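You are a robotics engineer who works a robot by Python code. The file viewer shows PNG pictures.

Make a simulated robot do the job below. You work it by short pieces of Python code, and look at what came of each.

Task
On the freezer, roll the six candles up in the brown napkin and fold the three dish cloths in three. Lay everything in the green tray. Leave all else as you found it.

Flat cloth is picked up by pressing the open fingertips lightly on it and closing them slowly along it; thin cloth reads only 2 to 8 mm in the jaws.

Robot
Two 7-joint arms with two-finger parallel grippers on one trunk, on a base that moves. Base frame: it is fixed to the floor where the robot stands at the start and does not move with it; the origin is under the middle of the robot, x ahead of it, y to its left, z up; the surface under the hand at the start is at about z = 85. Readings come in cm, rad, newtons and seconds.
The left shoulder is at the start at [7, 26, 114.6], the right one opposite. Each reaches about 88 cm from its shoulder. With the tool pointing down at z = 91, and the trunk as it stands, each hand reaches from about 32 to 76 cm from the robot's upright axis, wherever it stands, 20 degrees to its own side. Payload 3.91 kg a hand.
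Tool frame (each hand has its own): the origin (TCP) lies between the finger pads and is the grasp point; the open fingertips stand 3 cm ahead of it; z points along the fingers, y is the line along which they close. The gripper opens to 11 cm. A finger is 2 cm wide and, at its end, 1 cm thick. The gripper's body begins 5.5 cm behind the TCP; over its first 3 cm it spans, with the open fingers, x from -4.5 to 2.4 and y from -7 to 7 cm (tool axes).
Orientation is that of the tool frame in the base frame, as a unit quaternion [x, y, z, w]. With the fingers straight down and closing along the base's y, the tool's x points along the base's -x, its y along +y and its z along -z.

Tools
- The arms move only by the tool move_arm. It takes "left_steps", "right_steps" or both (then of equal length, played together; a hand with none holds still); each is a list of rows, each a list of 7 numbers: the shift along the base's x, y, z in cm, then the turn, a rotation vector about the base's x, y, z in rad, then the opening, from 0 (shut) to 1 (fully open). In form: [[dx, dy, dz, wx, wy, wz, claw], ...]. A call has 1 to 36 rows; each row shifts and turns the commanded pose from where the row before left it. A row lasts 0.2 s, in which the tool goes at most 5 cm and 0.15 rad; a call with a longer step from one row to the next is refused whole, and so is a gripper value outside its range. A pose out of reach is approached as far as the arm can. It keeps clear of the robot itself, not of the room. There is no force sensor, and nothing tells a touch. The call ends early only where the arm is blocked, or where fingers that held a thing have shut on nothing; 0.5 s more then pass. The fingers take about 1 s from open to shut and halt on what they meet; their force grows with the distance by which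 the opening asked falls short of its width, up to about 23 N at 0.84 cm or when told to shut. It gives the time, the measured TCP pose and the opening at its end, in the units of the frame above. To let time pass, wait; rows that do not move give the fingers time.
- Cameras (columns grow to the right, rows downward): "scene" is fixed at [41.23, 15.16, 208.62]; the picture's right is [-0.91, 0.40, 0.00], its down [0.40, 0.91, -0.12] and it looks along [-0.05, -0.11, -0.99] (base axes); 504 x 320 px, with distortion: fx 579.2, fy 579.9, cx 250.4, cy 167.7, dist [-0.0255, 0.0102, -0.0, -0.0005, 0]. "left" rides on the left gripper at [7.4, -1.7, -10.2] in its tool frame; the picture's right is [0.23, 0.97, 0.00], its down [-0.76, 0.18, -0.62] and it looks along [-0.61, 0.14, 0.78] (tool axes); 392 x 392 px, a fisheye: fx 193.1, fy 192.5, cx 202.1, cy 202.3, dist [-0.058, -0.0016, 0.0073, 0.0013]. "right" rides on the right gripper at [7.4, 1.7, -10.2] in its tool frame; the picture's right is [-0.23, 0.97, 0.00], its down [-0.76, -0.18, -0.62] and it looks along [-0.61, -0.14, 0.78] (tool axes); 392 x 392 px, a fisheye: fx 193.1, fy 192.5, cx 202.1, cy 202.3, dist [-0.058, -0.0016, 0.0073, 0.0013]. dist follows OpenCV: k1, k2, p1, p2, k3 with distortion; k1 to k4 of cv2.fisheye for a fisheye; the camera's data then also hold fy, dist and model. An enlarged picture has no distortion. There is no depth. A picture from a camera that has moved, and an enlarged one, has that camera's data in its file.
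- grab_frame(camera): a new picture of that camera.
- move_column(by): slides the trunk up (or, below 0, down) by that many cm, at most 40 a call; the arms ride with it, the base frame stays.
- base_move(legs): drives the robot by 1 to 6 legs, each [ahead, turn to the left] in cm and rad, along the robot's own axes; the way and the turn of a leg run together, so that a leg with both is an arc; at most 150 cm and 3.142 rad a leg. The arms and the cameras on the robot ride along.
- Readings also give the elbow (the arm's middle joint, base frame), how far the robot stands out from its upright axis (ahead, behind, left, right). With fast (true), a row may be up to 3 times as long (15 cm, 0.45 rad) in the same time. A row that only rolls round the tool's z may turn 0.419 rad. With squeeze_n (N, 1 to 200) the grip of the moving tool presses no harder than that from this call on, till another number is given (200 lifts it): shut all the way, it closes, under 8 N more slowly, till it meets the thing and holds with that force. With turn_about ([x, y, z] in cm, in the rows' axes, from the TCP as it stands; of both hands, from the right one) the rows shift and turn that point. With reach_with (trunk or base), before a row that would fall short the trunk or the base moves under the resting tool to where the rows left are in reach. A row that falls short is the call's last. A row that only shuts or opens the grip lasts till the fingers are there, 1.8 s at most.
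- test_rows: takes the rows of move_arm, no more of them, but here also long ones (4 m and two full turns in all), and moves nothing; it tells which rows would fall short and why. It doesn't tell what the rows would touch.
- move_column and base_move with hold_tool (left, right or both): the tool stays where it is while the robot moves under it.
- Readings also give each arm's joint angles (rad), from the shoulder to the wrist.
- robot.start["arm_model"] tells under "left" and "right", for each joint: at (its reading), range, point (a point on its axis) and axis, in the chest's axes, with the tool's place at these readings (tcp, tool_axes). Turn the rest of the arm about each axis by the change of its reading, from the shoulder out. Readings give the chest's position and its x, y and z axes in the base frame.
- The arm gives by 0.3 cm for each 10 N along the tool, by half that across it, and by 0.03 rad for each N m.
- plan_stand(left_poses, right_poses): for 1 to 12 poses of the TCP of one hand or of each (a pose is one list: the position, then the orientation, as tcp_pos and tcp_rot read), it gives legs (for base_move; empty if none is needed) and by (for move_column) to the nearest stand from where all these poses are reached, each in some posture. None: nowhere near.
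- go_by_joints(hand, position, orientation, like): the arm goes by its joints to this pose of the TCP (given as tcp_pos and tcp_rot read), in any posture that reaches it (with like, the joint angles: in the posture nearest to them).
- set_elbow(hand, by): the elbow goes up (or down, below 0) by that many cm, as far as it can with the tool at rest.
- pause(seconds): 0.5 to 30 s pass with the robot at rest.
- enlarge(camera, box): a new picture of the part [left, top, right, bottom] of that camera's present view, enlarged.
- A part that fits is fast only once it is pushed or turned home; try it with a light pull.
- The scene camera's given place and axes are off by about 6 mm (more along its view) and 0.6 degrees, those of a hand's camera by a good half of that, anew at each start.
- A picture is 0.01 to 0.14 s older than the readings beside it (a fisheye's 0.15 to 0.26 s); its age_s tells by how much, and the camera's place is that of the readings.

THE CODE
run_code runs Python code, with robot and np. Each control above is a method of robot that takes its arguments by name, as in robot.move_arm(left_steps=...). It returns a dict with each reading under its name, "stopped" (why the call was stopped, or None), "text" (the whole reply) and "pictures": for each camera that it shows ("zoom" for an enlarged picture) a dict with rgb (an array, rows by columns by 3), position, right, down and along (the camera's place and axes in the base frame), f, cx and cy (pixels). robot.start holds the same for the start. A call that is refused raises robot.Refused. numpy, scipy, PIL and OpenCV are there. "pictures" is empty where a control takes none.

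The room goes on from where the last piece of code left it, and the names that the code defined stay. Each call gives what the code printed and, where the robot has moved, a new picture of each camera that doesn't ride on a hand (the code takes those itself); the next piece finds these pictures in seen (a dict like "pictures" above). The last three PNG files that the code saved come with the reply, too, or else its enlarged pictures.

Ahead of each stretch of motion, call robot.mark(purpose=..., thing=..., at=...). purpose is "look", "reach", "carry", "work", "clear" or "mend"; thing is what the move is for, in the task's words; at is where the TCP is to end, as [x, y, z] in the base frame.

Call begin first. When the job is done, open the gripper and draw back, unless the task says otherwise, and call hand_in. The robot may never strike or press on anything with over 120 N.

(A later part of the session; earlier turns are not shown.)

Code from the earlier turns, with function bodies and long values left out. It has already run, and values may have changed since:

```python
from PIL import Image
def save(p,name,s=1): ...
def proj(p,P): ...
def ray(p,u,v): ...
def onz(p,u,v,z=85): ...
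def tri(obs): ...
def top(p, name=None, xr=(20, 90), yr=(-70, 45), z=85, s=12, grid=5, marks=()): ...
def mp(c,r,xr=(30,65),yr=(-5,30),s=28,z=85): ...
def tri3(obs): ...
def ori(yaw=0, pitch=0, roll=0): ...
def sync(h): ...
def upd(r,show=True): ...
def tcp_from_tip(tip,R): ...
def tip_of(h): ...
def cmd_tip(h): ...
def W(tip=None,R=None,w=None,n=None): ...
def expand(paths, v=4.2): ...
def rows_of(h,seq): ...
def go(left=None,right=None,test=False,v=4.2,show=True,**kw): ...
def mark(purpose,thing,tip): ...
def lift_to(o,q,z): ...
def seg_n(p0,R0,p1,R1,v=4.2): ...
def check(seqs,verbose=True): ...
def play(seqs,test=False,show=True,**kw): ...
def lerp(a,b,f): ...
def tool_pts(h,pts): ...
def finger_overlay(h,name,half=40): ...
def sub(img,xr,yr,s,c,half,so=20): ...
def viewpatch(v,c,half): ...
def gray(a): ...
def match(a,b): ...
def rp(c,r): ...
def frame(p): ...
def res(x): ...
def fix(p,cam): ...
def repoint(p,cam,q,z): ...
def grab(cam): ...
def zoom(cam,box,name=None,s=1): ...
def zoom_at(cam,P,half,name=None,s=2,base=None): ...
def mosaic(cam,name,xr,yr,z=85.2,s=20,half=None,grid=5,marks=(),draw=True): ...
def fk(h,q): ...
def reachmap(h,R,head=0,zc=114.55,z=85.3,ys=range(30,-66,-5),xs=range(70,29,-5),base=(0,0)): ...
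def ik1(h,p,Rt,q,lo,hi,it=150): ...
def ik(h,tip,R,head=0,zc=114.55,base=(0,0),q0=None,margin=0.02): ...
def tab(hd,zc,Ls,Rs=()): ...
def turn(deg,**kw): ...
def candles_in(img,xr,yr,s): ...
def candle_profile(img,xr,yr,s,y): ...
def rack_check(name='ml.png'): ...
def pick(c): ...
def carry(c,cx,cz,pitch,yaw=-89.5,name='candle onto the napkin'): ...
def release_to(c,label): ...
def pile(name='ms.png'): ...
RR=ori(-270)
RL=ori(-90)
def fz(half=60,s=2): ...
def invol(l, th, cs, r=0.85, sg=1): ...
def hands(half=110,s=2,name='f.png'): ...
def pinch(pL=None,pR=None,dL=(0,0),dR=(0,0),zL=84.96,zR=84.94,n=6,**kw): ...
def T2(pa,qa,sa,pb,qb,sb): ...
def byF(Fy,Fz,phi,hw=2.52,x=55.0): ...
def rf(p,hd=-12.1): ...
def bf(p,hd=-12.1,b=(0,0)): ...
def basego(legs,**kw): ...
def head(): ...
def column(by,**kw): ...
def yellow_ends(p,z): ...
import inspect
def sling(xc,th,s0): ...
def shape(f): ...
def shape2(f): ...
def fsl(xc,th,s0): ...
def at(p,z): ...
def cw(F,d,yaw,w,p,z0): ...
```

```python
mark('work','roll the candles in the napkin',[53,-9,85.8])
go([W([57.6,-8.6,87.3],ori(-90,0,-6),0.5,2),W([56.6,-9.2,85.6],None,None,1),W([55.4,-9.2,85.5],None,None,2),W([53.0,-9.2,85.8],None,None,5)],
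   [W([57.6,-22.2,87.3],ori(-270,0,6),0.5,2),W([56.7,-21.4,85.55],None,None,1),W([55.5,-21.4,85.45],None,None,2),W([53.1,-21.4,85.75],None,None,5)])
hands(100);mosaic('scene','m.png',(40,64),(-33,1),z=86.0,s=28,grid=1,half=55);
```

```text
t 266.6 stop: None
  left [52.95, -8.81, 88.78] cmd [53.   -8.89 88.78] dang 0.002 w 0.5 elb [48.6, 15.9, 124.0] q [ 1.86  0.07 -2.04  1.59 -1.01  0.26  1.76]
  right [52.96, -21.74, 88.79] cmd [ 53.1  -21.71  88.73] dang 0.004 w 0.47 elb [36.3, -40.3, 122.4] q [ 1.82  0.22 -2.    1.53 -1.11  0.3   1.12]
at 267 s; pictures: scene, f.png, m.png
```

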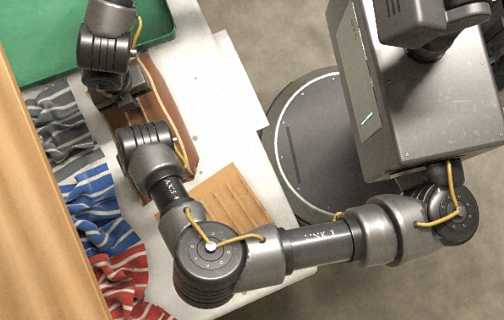

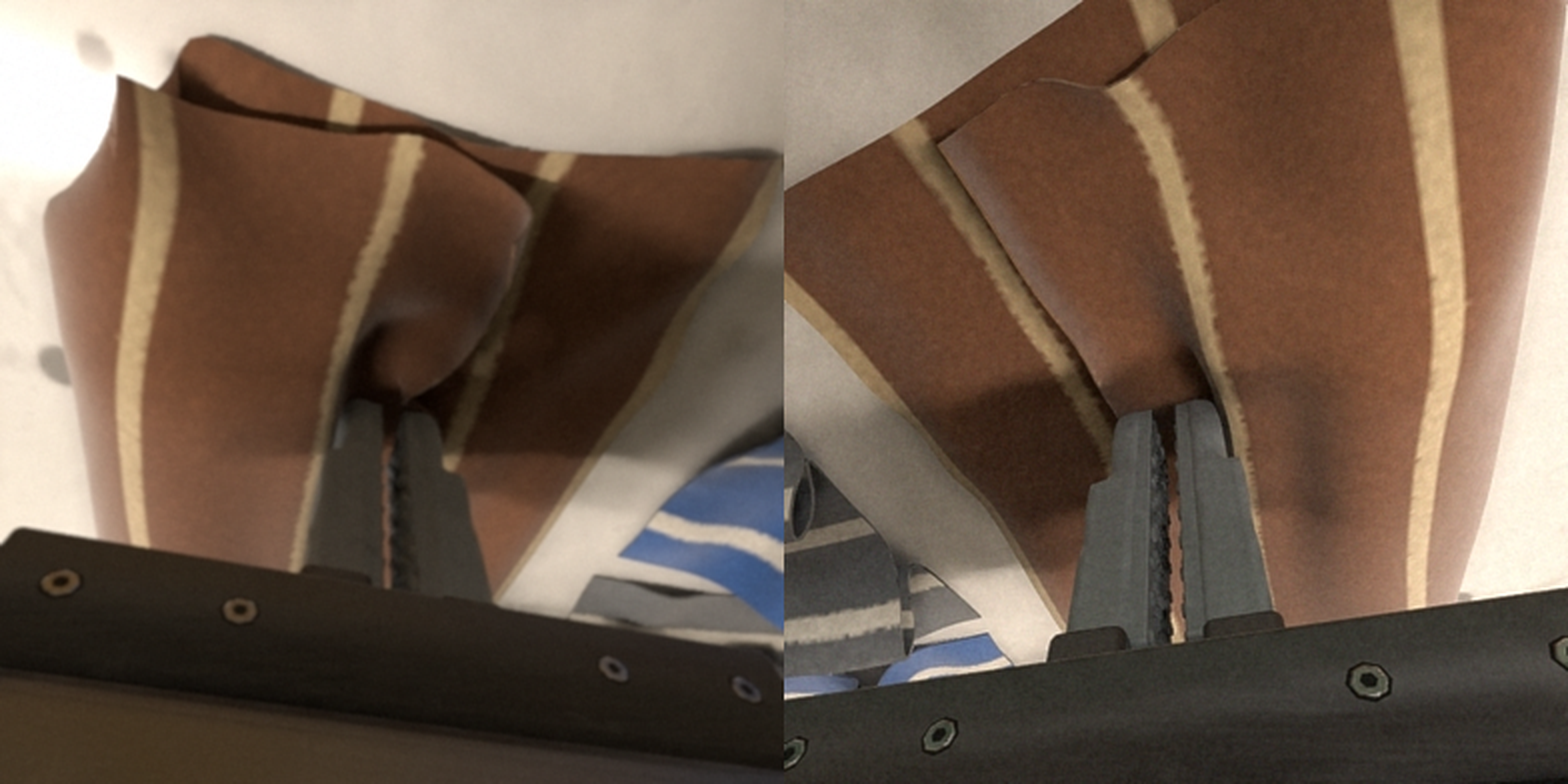

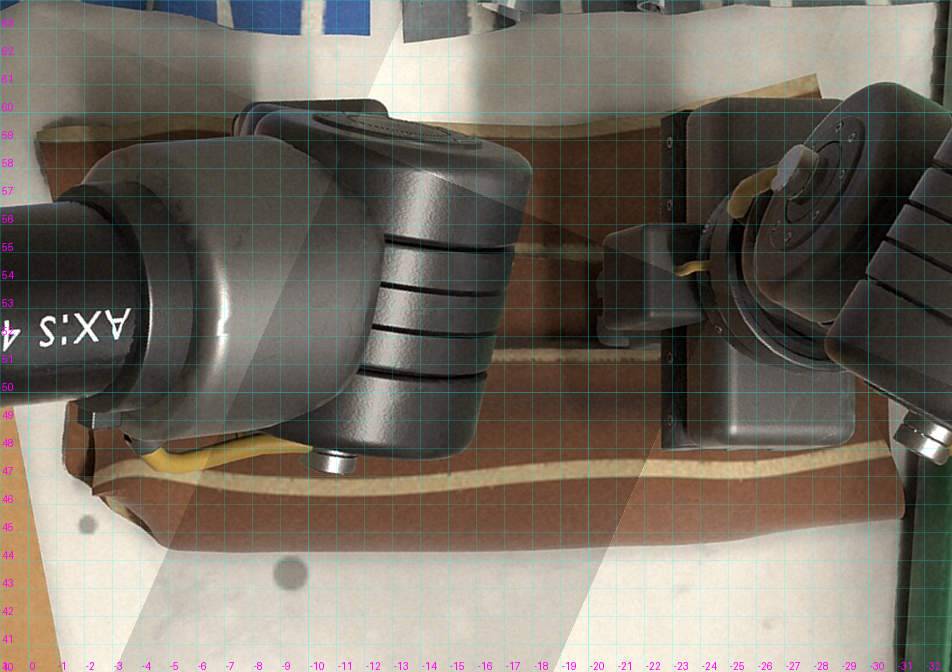

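```python
def pp(xp,y,w,p,z0,yaw,roll):
    # far finger's pad foot fixed at x=xp, its outer corner at z0; pitch p
    s,c_=np.sin(np.radians(p)),np.cos(np.radians(p))
    return W([xp-w/2*c_,y,z0+0.8*s+w/2*s],ori(yaw,p,roll),w,1)
mark('work','roll the candles in the napkin',[53,-9,85.7])
L=[W([53.7,-9.2,85.9],ori(-90,5,-5),1.7,1),pp(55.2,-9.2,2.4,9,85.35,-90,-4),pp(55.2,-9.2,2.4,11,85.0,-90,-3)]+[pp(55.2,-9.2,w,p,85.0,-90,-3) for w,p in[(2.8,11),(3.2,11),(3.6,11),(4.0,11)]]
R_=[W([53.8,-21.4,85.9],ori(-270,5,5),1.7,1),pp(55.3,-21.4,2.4,9,85.3,-270,4),pp(55.3,-21.4,2.4,11,84.96,-270,3)]+[pp(55.3,-21.4,w,p,84.96,-270,3) for w,p in[(2.8,11),(3.2,11),(3.6,11),(4.0,11)]]
go(L,R_)
hands(100);mosaic('scene','m.png',(40,64),(-33,1),z=86.0,s=28,grid=1,half=55);
```

```text
t 268.4 stop: None
  left [53.75, -8.95, 88.7] cmd [53.81 -9.05 88.48] dang 0.004 w 4.03 elb [48.2, 13.4, 122.8] q [ 1.83  0.   -2.08  1.35 -1.07  0.55  1.6 ]
  right [53.82, -21.56, 88.65] cmd [ 53.91 -21.55  88.44] dang 0.005 w 4.03 elb [38.1, -34.5, 121.9] q [ 1.81  0.06 -2.1   1.23 -1.23  0.57  0.94]
at 268 s; pictures: scene, f.png, m.png
```

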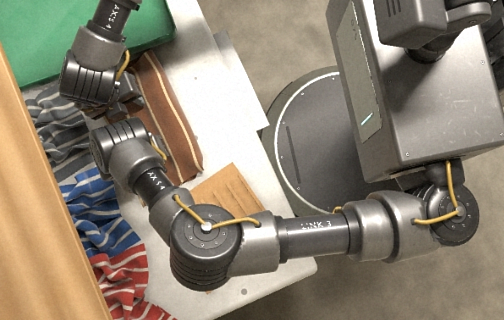

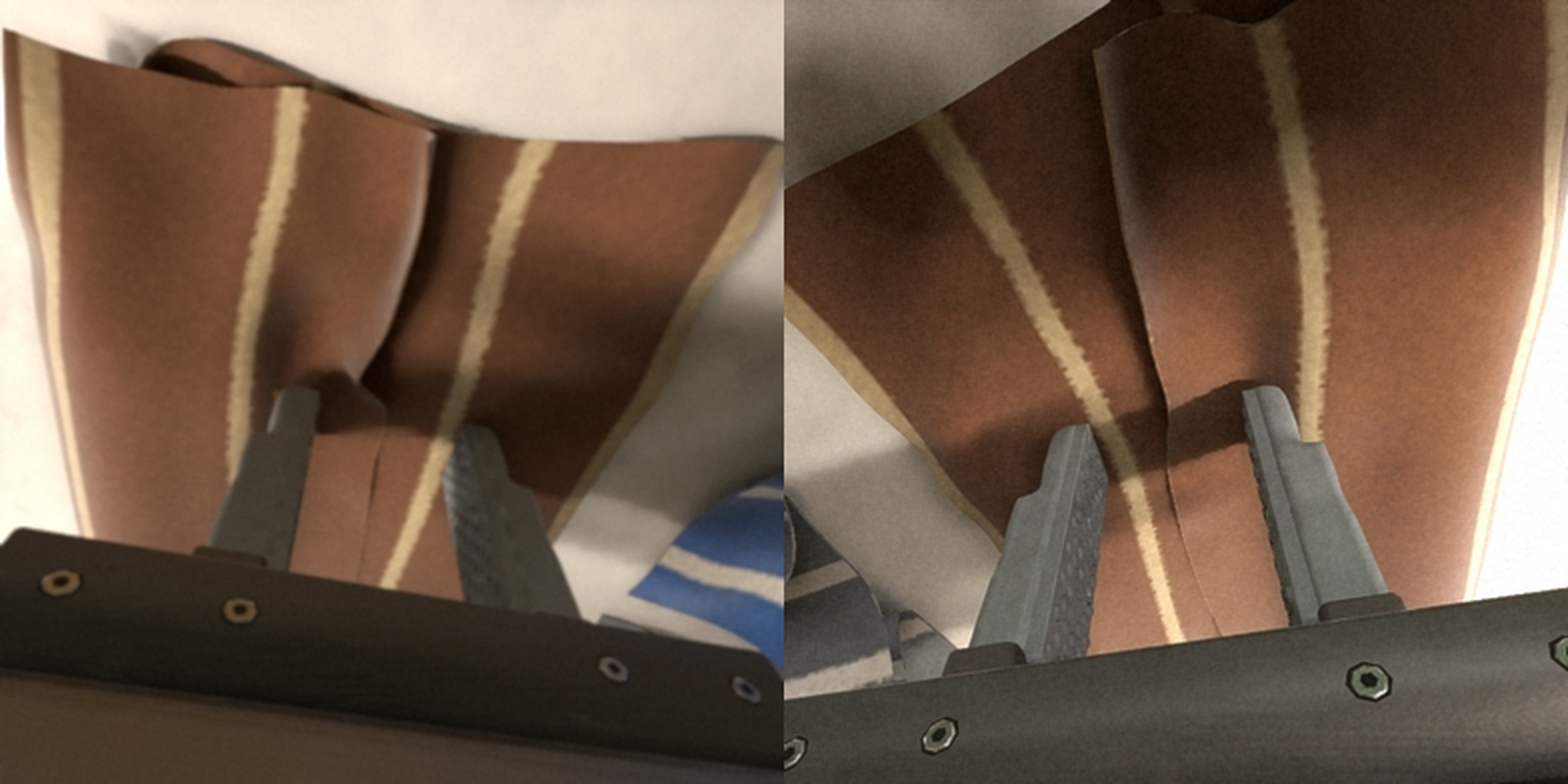

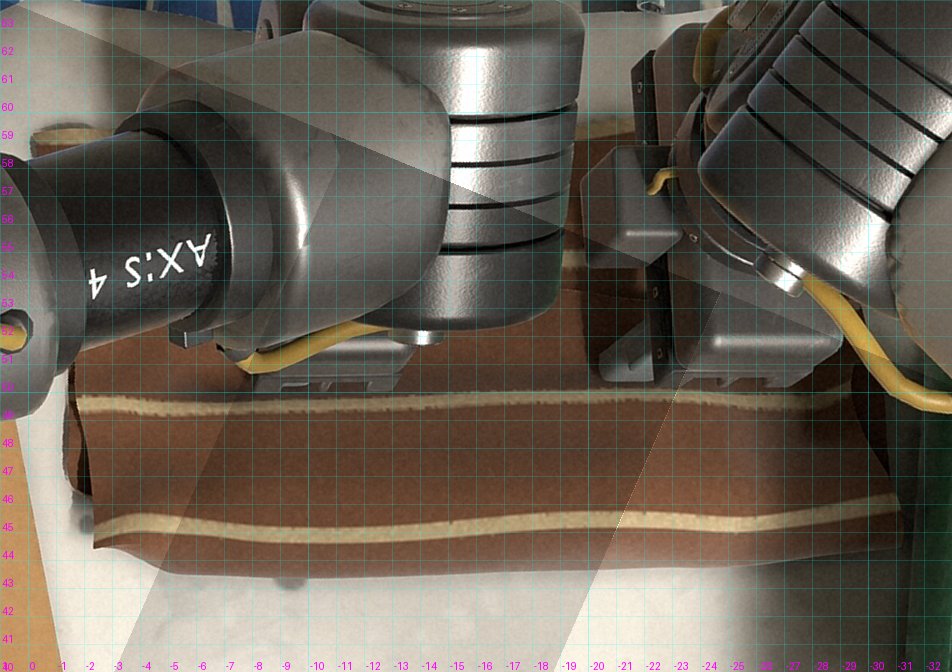

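```python
pL=[56.85,-4.6];pR=[57.7,-26.2]
mark('reach','far edge of the brown napkin',[pL[0],pL[1],85])
go([W([53.6,-9.0,87.2],ori(-90,9,-2),4.0,2),W([56.2,-5.5,87.6],RL,4.5,2),W([pL[0],pL[1],86.4],RL,4.5,1)],[W([53.7,-21.6,87.2],ori(-270,9,2),4.0,2),W([57,-25.3,87.6],RR,4.5,2),W([pR[0],pR[1],86.4],RR,4.5,1)])
mosaic('left','a.png',(48,62),(-9,1),z=85.2,s=45,grid=1);mosaic('right','b.png',(48,62),(-33,-23),z=85.2,s=45,grid=1)
Image.fromarray(np.hstack([np.array(Image.open('a.png')),np.array(Image.open('b.png'))])).save('ab.png');hands(110);mosaic('scene','m.png',(38,64),(-33,1),z=86.0,s=28,grid=1,half=55);
```

```text
t 270.1 stop: None
  left [56.71, -4.5, 89.46] cmd [56.85 -4.6  89.4 ] dang 0.003 w 4.54 elb [48.4, 16.3, 125.1] q [ 1.9   0.08 -2.13  1.49 -1.06  0.36  1.63]
  right [57.52, -26.18, 89.45] cmd [ 57.7 -26.2  89.4] dang 0.004 w 4.5 elb [37.1, -37.5, 122.9] q [ 1.83  0.14 -2.11  1.26 -1.16  0.39  0.92]
at 270 s; pictures: scene, ab.png, f.png, m.png
```

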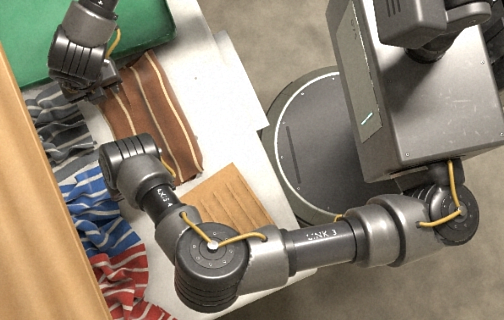

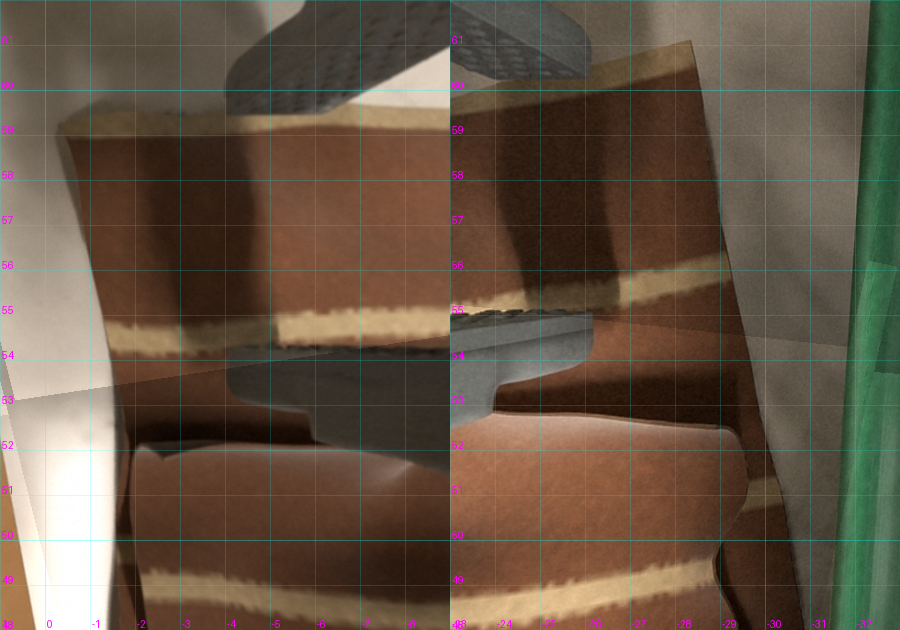

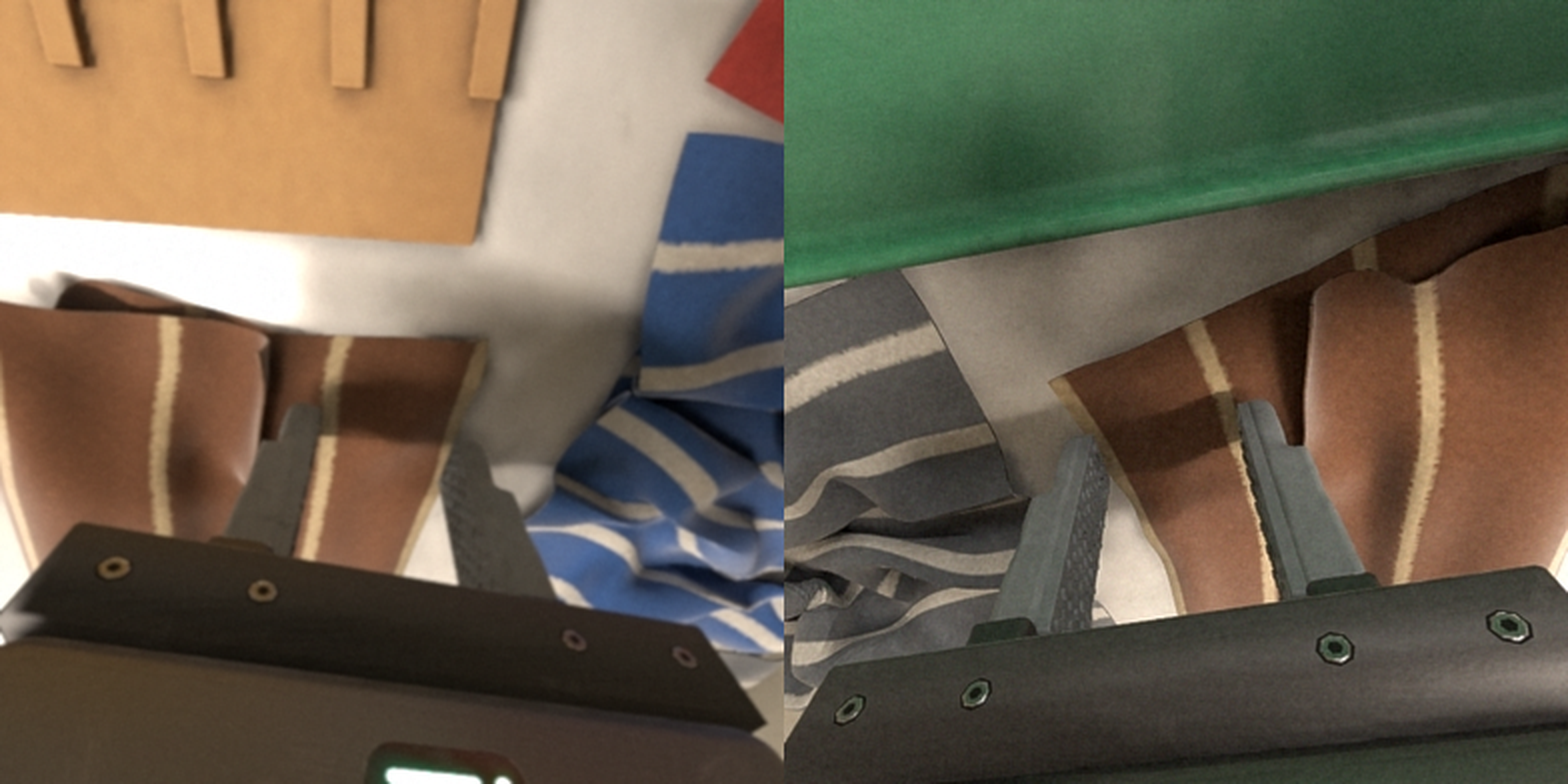

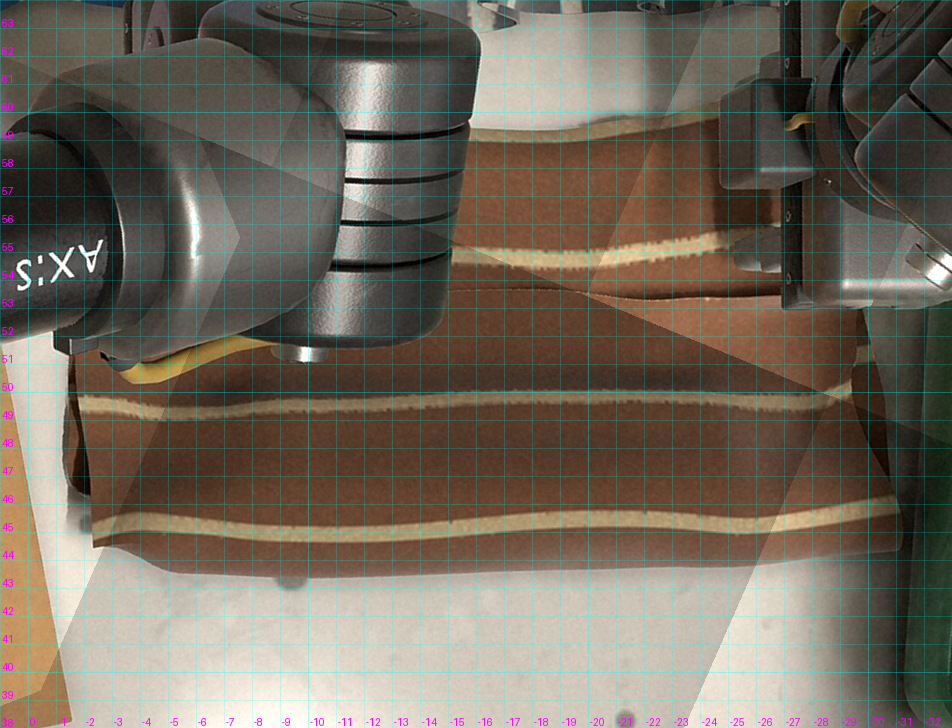

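```python
pL=[56.82,-4.6];pR=[57.72,-26.2]
pinch(pL,pR,(-1.25,0),(-1.25,0),zL=85.01,zR=84.98,n=8)
hands(90);print(tip_of('left'),tip_of('right'));mosaic('scene','m.png',(38,64),(-33,1),z=86.0,s=28,grid=1,half=55);
```

```text
t 272.8 stop: None
  left [55.44, -4.58, 88.18] cmd [55.57 -4.6  88.01] dang 0.003 w 0.58 elb [48.6, 16.4, 124.3] q [ 1.87  0.08 -2.11  1.54 -1.06  0.32  1.67]
  right [56.27, -26.19, 88.16] cmd [ 56.47 -26.2   87.98] dang 0.009 w 0.22 elb [36.9, -38.7, 122.2] q [ 1.82  0.17 -2.09  1.34 -1.15  0.33  0.96]
[55.43999401 -4.57151946 85.18001199] [ 56.29545918 -26.18996399  85.16010803]
at 273 s; pictures: scene, f.png, m.png
```

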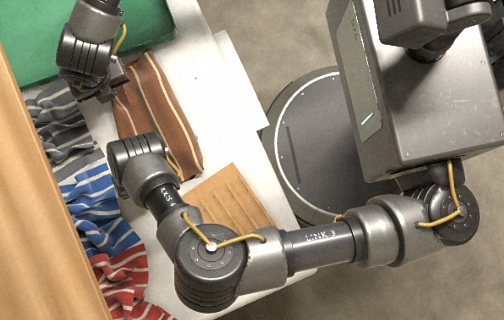

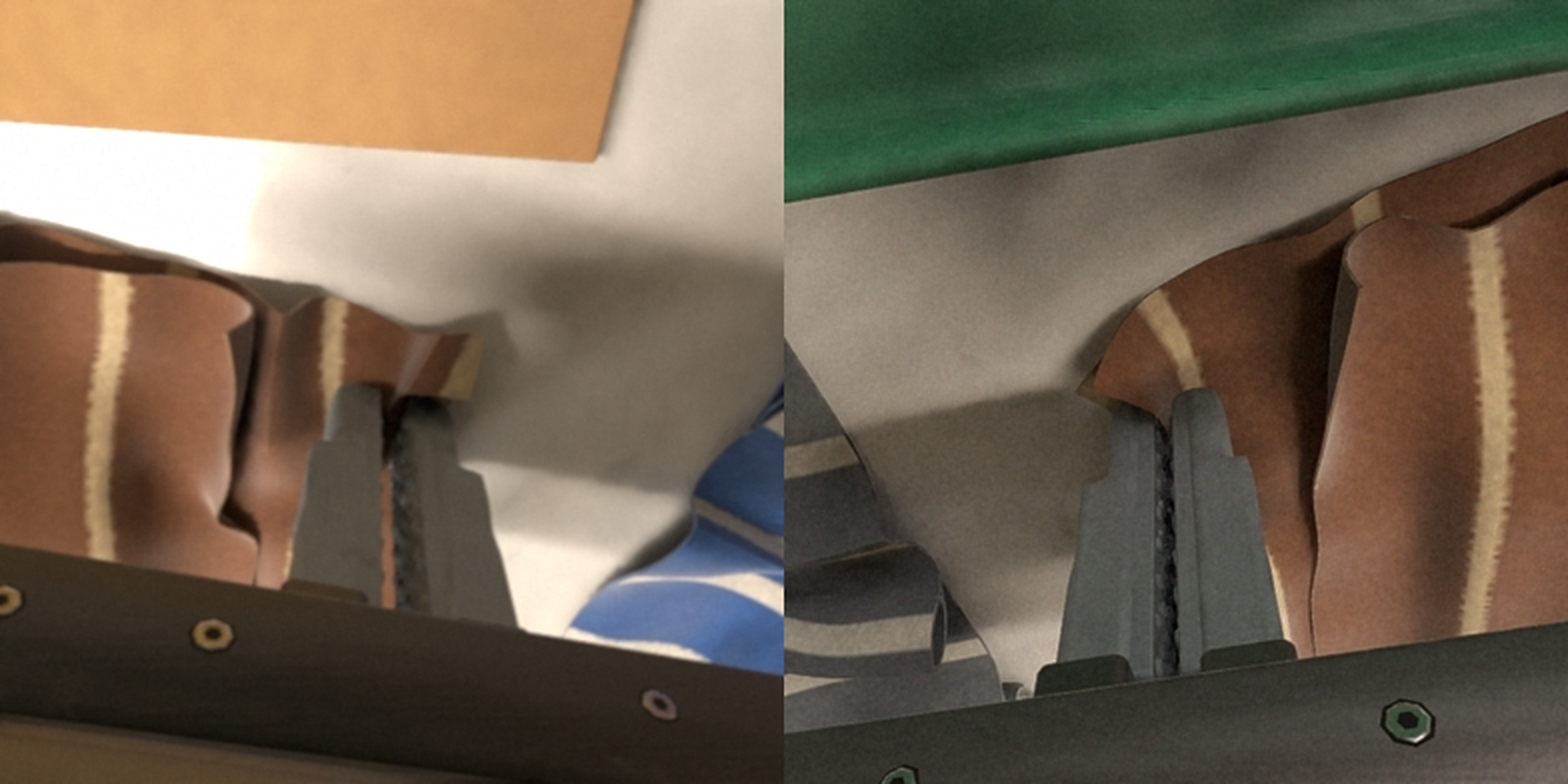

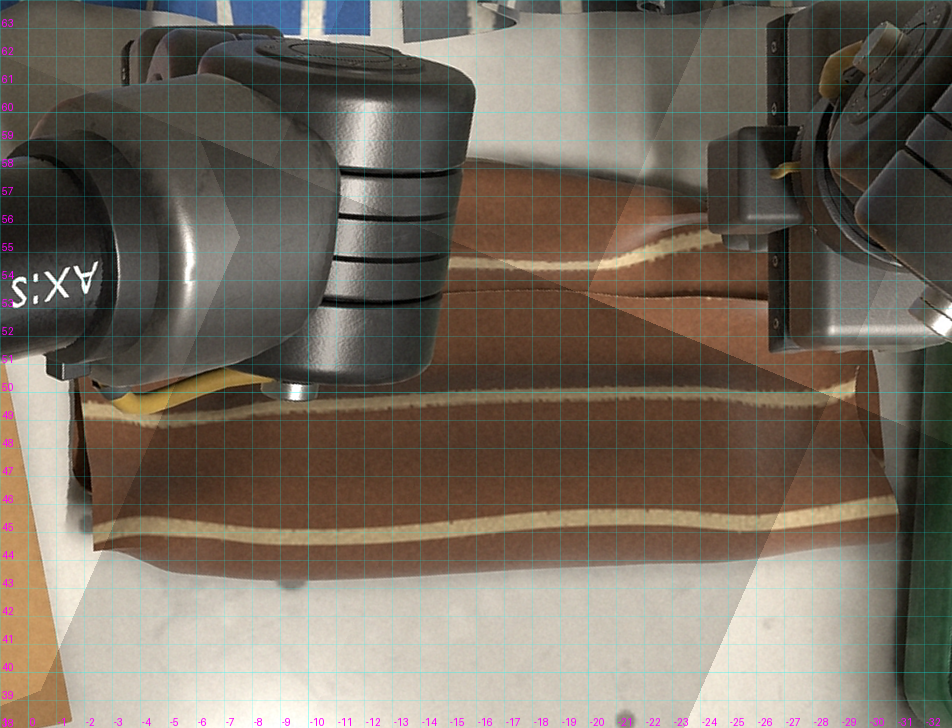

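```python
mark('work','roll the napkin round the candles',[55.3,-4.6,86.8])
go([W([55.57,-4.6,85.3],None,0,1),W(None,None,0,1),W([55.3,-4.6,86.8],None,0,2)],[W([56.47,-26.2,85.3],None,0,1),W(None,None,0,1),W([56.1,-26.2,86.8],None,0,2)])
fz(60);mosaic('scene','m.png',(38,64),(-33,1),z=86.0,s=28,grid=1,half=55);
```

```text
t 274.3 stop: None
  left [55.18, -4.52, 89.81] cmd [55.3 -4.6 89.8] dang 0.004 w 0.22 elb [48.4, 16.8, 125.4] q [ 1.9   0.09 -2.09  1.56 -1.09  0.34  1.68]
  right [55.91, -26.18, 89.85] cmd [ 56.1 -26.2  89.8] dang 0.008 w 0.22 elb [36.5, -38.9, 123.8] q [ 1.86  0.18 -2.1   1.38 -1.15  0.36  0.98]
at 274 s; pictures: scene, f.png, m.png
```

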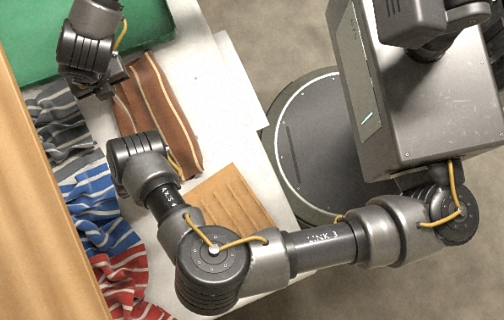

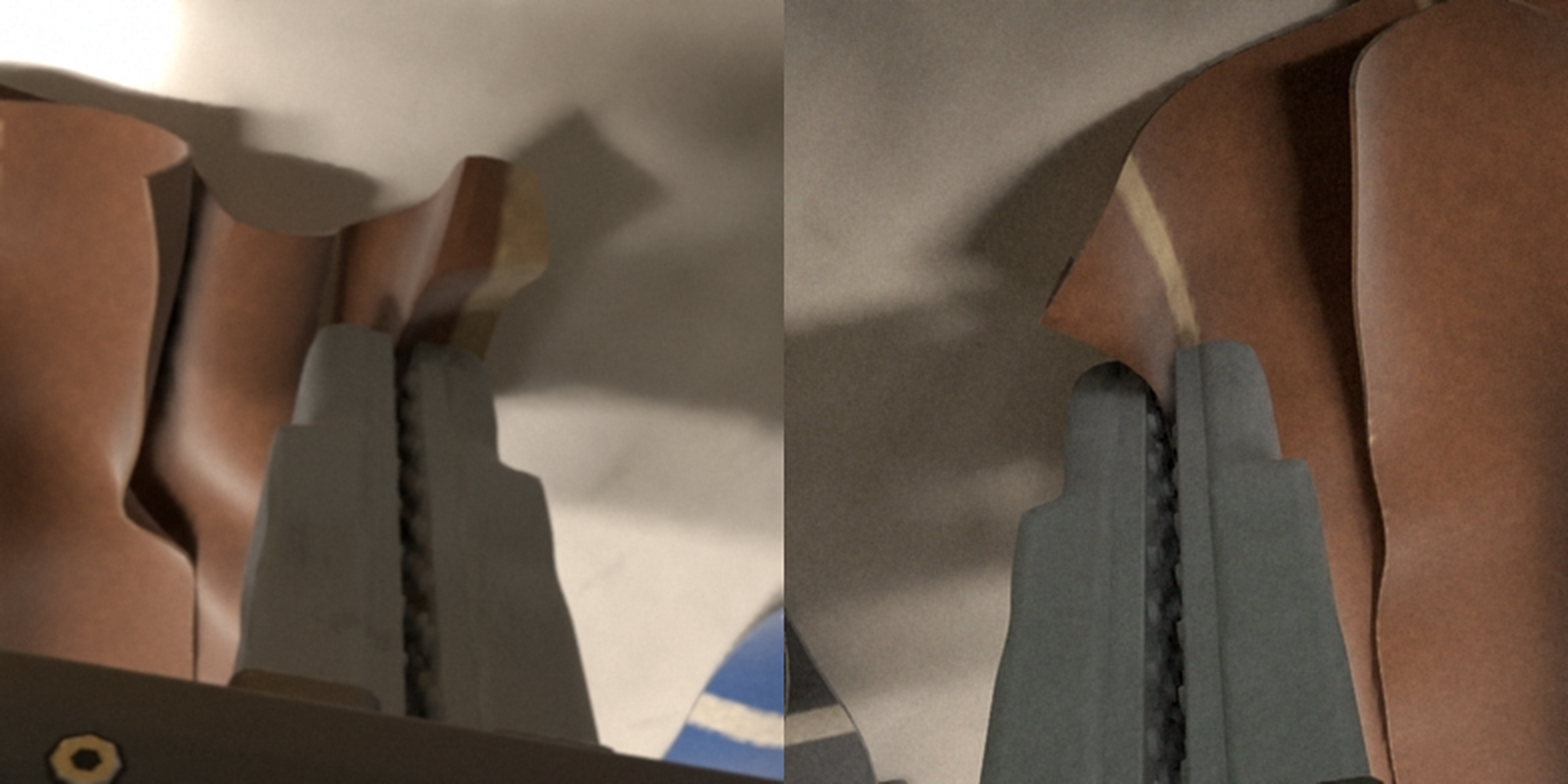

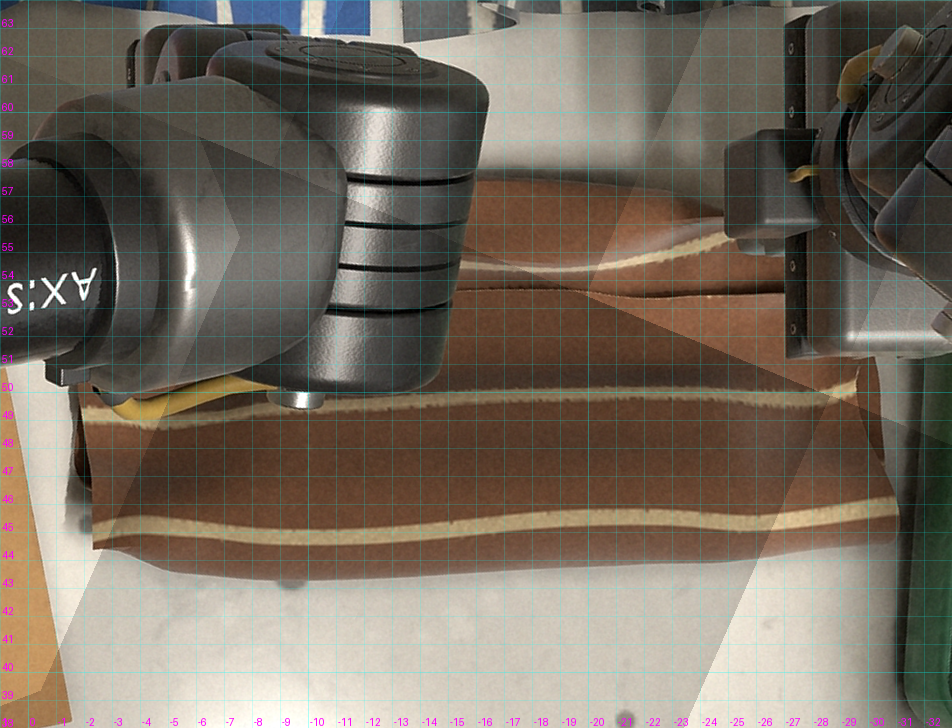

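```python
s0L,s0R=56.6,55.9
wl=[];wr=[]
for xc,th in [(49.6,28),(49.5,40),(49.1,48),(48.7,52),(48.3,54)]:
    a=fsl(xc,th,s0L);b=fsl(xc,th,s0R);print(a.round(1),b.round(1))
    wl.append(W([a[0],-4.6,a[1]],RL,0,1));wr.append(W([b[0],-26.2,b[1]],RR,0,1))
mark('work','roll the napkin round the candles',wl[-1]['tip'])
go(wl,wr)
hands(100);mosaic('scene','m.png',(36,62),(-33,1),z=86.5,s=28,grid=1,half=55);
```

```text
[55.8 88.3] [55.2 88. ]
[55.  89.5] [54.5 89.1]
[54.3 90.4] [53.8 89.9]
[53.8 91.1] [53.3 90.5]
[53.4 91.5] [53. 91.]
t 275.7 stop: None
  left [53.3, -4.56, 94.56] cmd [53.4  -4.6  94.54] dang 0.004 w 0.22 elb [47.3, 17.5, 129.0] q [ 2.    0.11 -2.05  1.64 -1.12  0.39  1.74]
  right [52.81, -26.15, 93.99] cmd [ 52.99 -26.2   93.97] dang 0.008 w 0.22 elb [34.7, -41.1, 126.8] q [ 1.94  0.25 -2.04  1.55 -1.2   0.36  1.07]
at 276 s; pictures: scene, f.png, m.png
```

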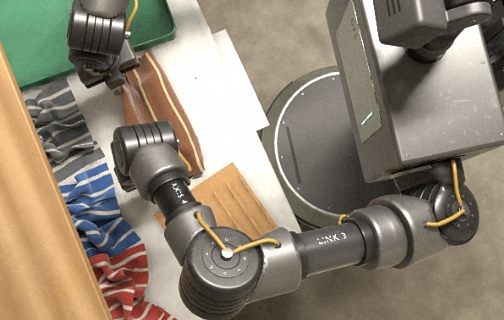

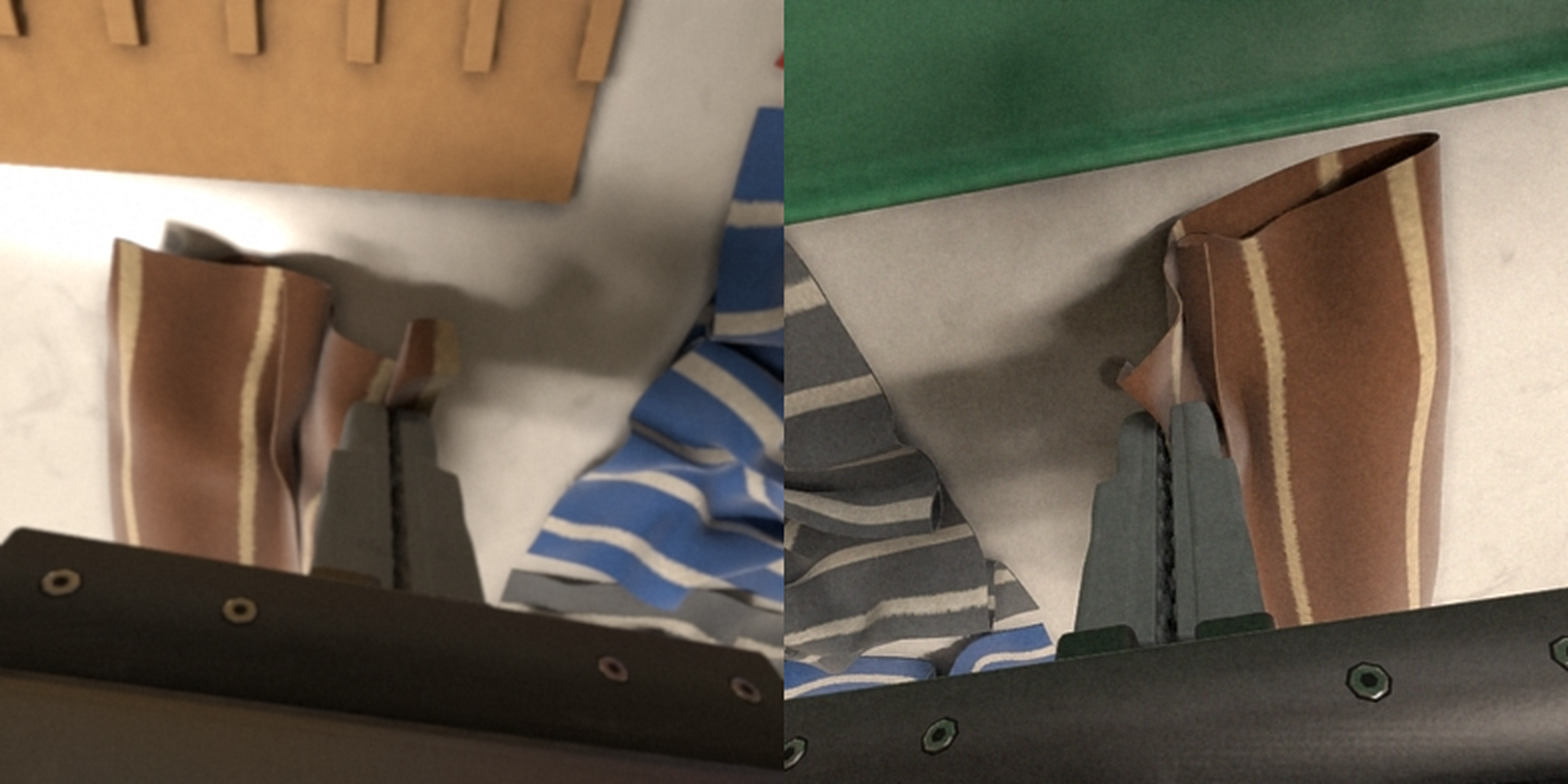

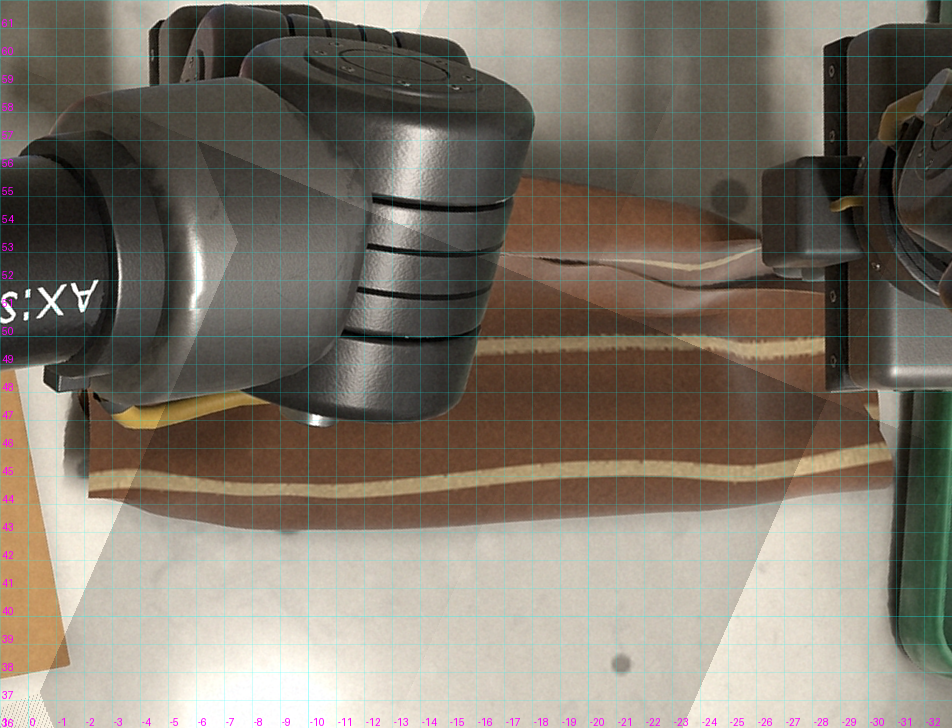

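```python
cs=[(49.1,86.1,120),(48.3,87.4,180),(46.7,87.4,210),(44.2,86,999)]
wl=[];wr=[]
for th,pt in [(68,-2),(84,-5),(100,-9),(116,-13),(132,-16),(148,-19),(164,-21),(180,-22),(200,-22)]:
    a=invol(7.5,th,cs,r=1.05,sg=-1);b=invol(7.0,th,cs,r=1.05,sg=-1)+[0.2,0]
    print(a.round(1),b.round(1))
    wl.append(W([a[0],-4.6,a[1]],ori(-90,pt),0,1));wr.append(W([b[0],-26.25,b[1]],ori(-270,pt),0,1))
mark('work','roll the napkin round the candles',wl[-1]['tip'])
go(wl,wr)
hands(100);mosaic('scene','m.png',(36,60),(-33,1),z=87,s=28,grid=1,half=55);
```

```text
[52.4 91.5] [52.4 91. ]
[50.8 91.9] [50.9 91.4]
[49.1 91.9] [49.4 91.4]
[47.7 91.4] [48.1 90.9]
[46.7 90.7] [47.2 90.4]
[46.1 90. ] [46.7 89.8]
[45.7 89.2] [46.4 89.1]
[45.6 88.4] [46.3 88.4]
[45.7 88.1] [46.3 88.3]
t 278.0 stop: None
  left [44.39, -4.52, 90.87] cmd [44.55 -4.6  90.93] dang 0.004 w 0.22 elb [45.2, 11.0, 129.3] q [ 2.01 -0.08 -2.03  2.15 -1.21 -0.14  2.38]
  right [45.07, -26.27, 91.13] cmd [ 45.22 -26.25  91.1 ] dang 0.004 w 0.22 elb [31.7, -47.3, 125.6] q [ 1.93  0.44 -2.02  2.2  -1.12 -0.29  1.5 ]
at 278 s; pictures: scene, f.png, m.png
```

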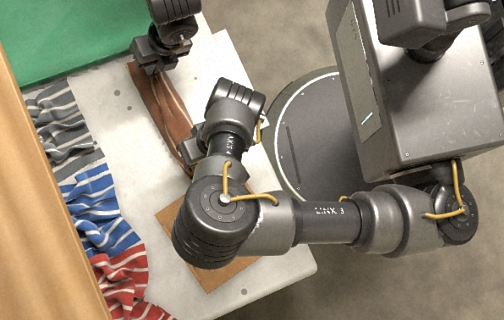

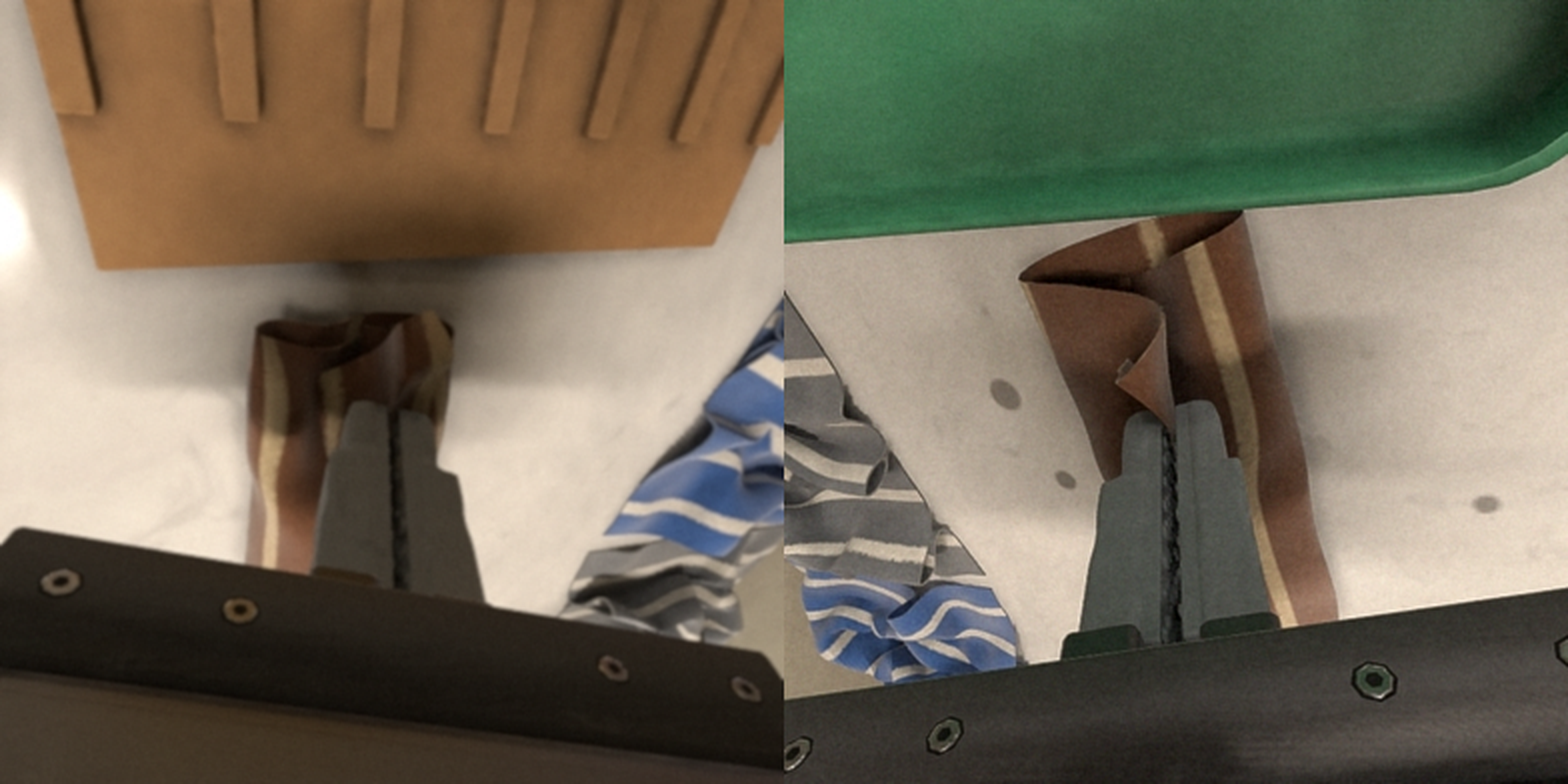

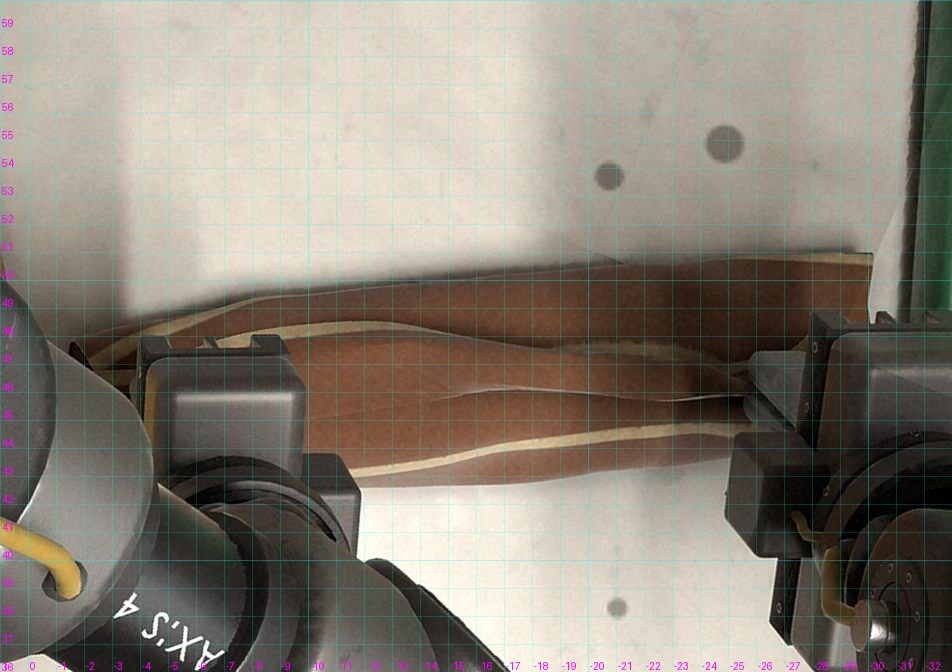

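```python
mark('work','roll the napkin round the candles',[44.8,-4.5,87.7])
go([W([44.8,-4.45,87.7],None,0,3)],[W([44.2,-26.4,87.8],None,0,3)])
hands(100);mosaic('scene','m.png',(36,60),(-33,1),z=87,s=28,grid=1,half=55);
```

```text
t 279.3 stop: None
  left [43.54, -4.43, 90.48] cmd [43.68 -4.45 90.48] dang 0.003 w 0.22 elb [45.1, 10.4, 129.0] q [ 2.   -0.09 -2.03  2.17 -1.22 -0.16  2.42]
  right [42.87, -26.34, 90.65] cmd [ 43.08 -26.4   90.58] dang 0.005 w 0.22 elb [31.6, -47.5, 125.4] q [ 1.92  0.44 -2.02  2.28 -1.14 -0.33  1.57]
at 279 s; pictures: scene, f.png, m.png
```

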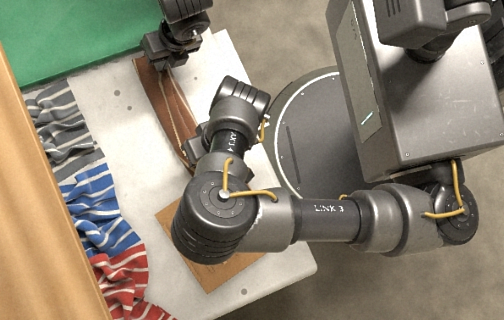

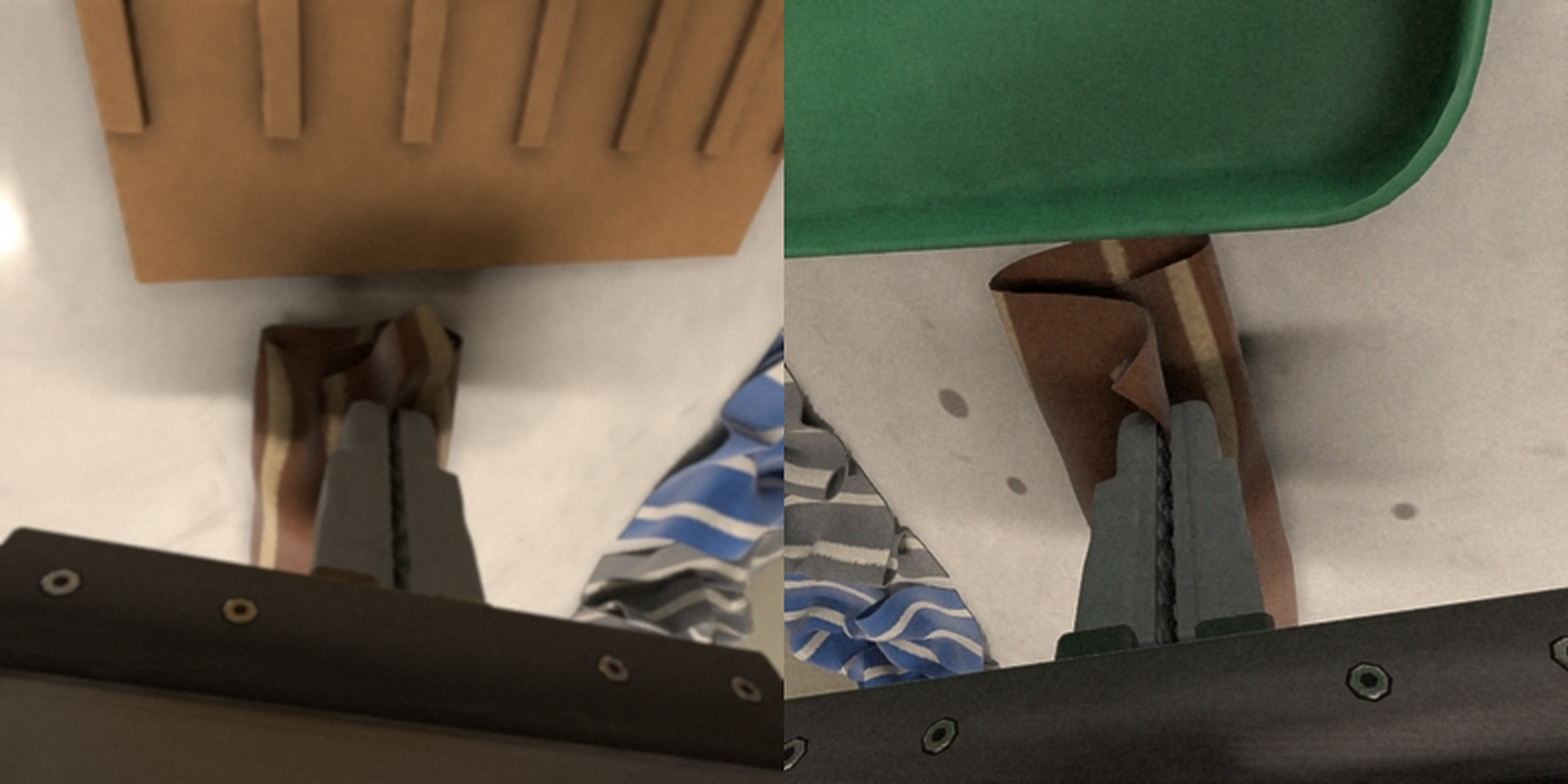

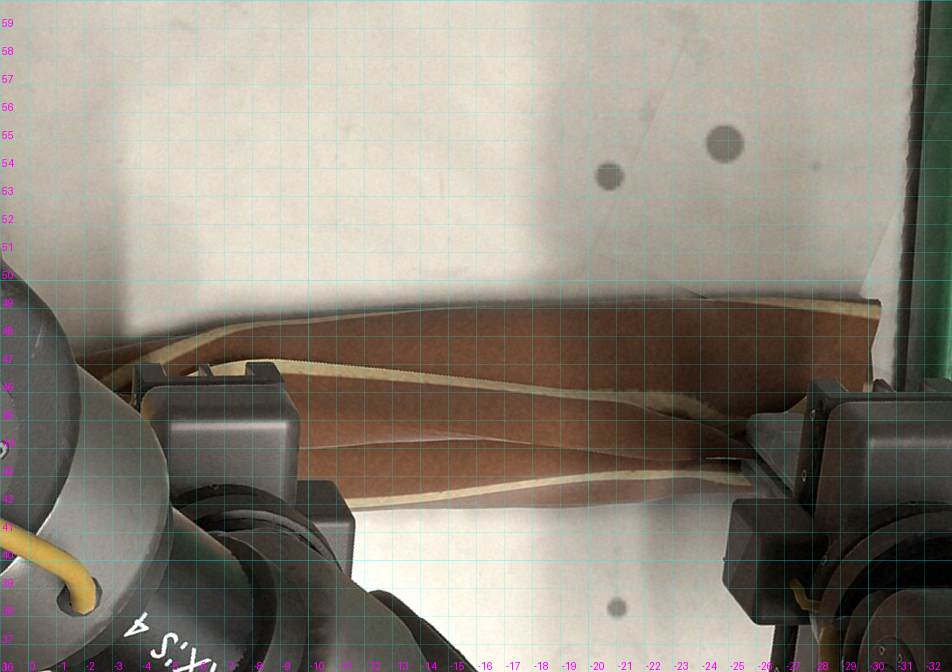

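```python
a=zoom_at('left',[46,-4,87.8],45,'l.png',2)
s_=zoom_at('scene',[46,-6,88],42,'s.png',2)
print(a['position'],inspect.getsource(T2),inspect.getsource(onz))
for P in ([47,-4.6,87.5],[47,-4.6,88.5],[48,-4.6,87],[46,-2,88],[44.8,-4.45,87.7]): print(P,(proj(a,P)*2).round())
```

```text
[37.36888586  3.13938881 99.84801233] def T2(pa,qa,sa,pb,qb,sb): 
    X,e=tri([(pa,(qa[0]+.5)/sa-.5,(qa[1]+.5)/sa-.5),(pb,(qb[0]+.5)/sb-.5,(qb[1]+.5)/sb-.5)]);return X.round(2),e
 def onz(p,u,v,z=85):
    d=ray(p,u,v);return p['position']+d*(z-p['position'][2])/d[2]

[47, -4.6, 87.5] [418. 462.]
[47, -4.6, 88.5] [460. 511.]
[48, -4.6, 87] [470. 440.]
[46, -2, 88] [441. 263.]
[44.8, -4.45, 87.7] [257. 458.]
at 279 s; pictures: l.png, s.png
```

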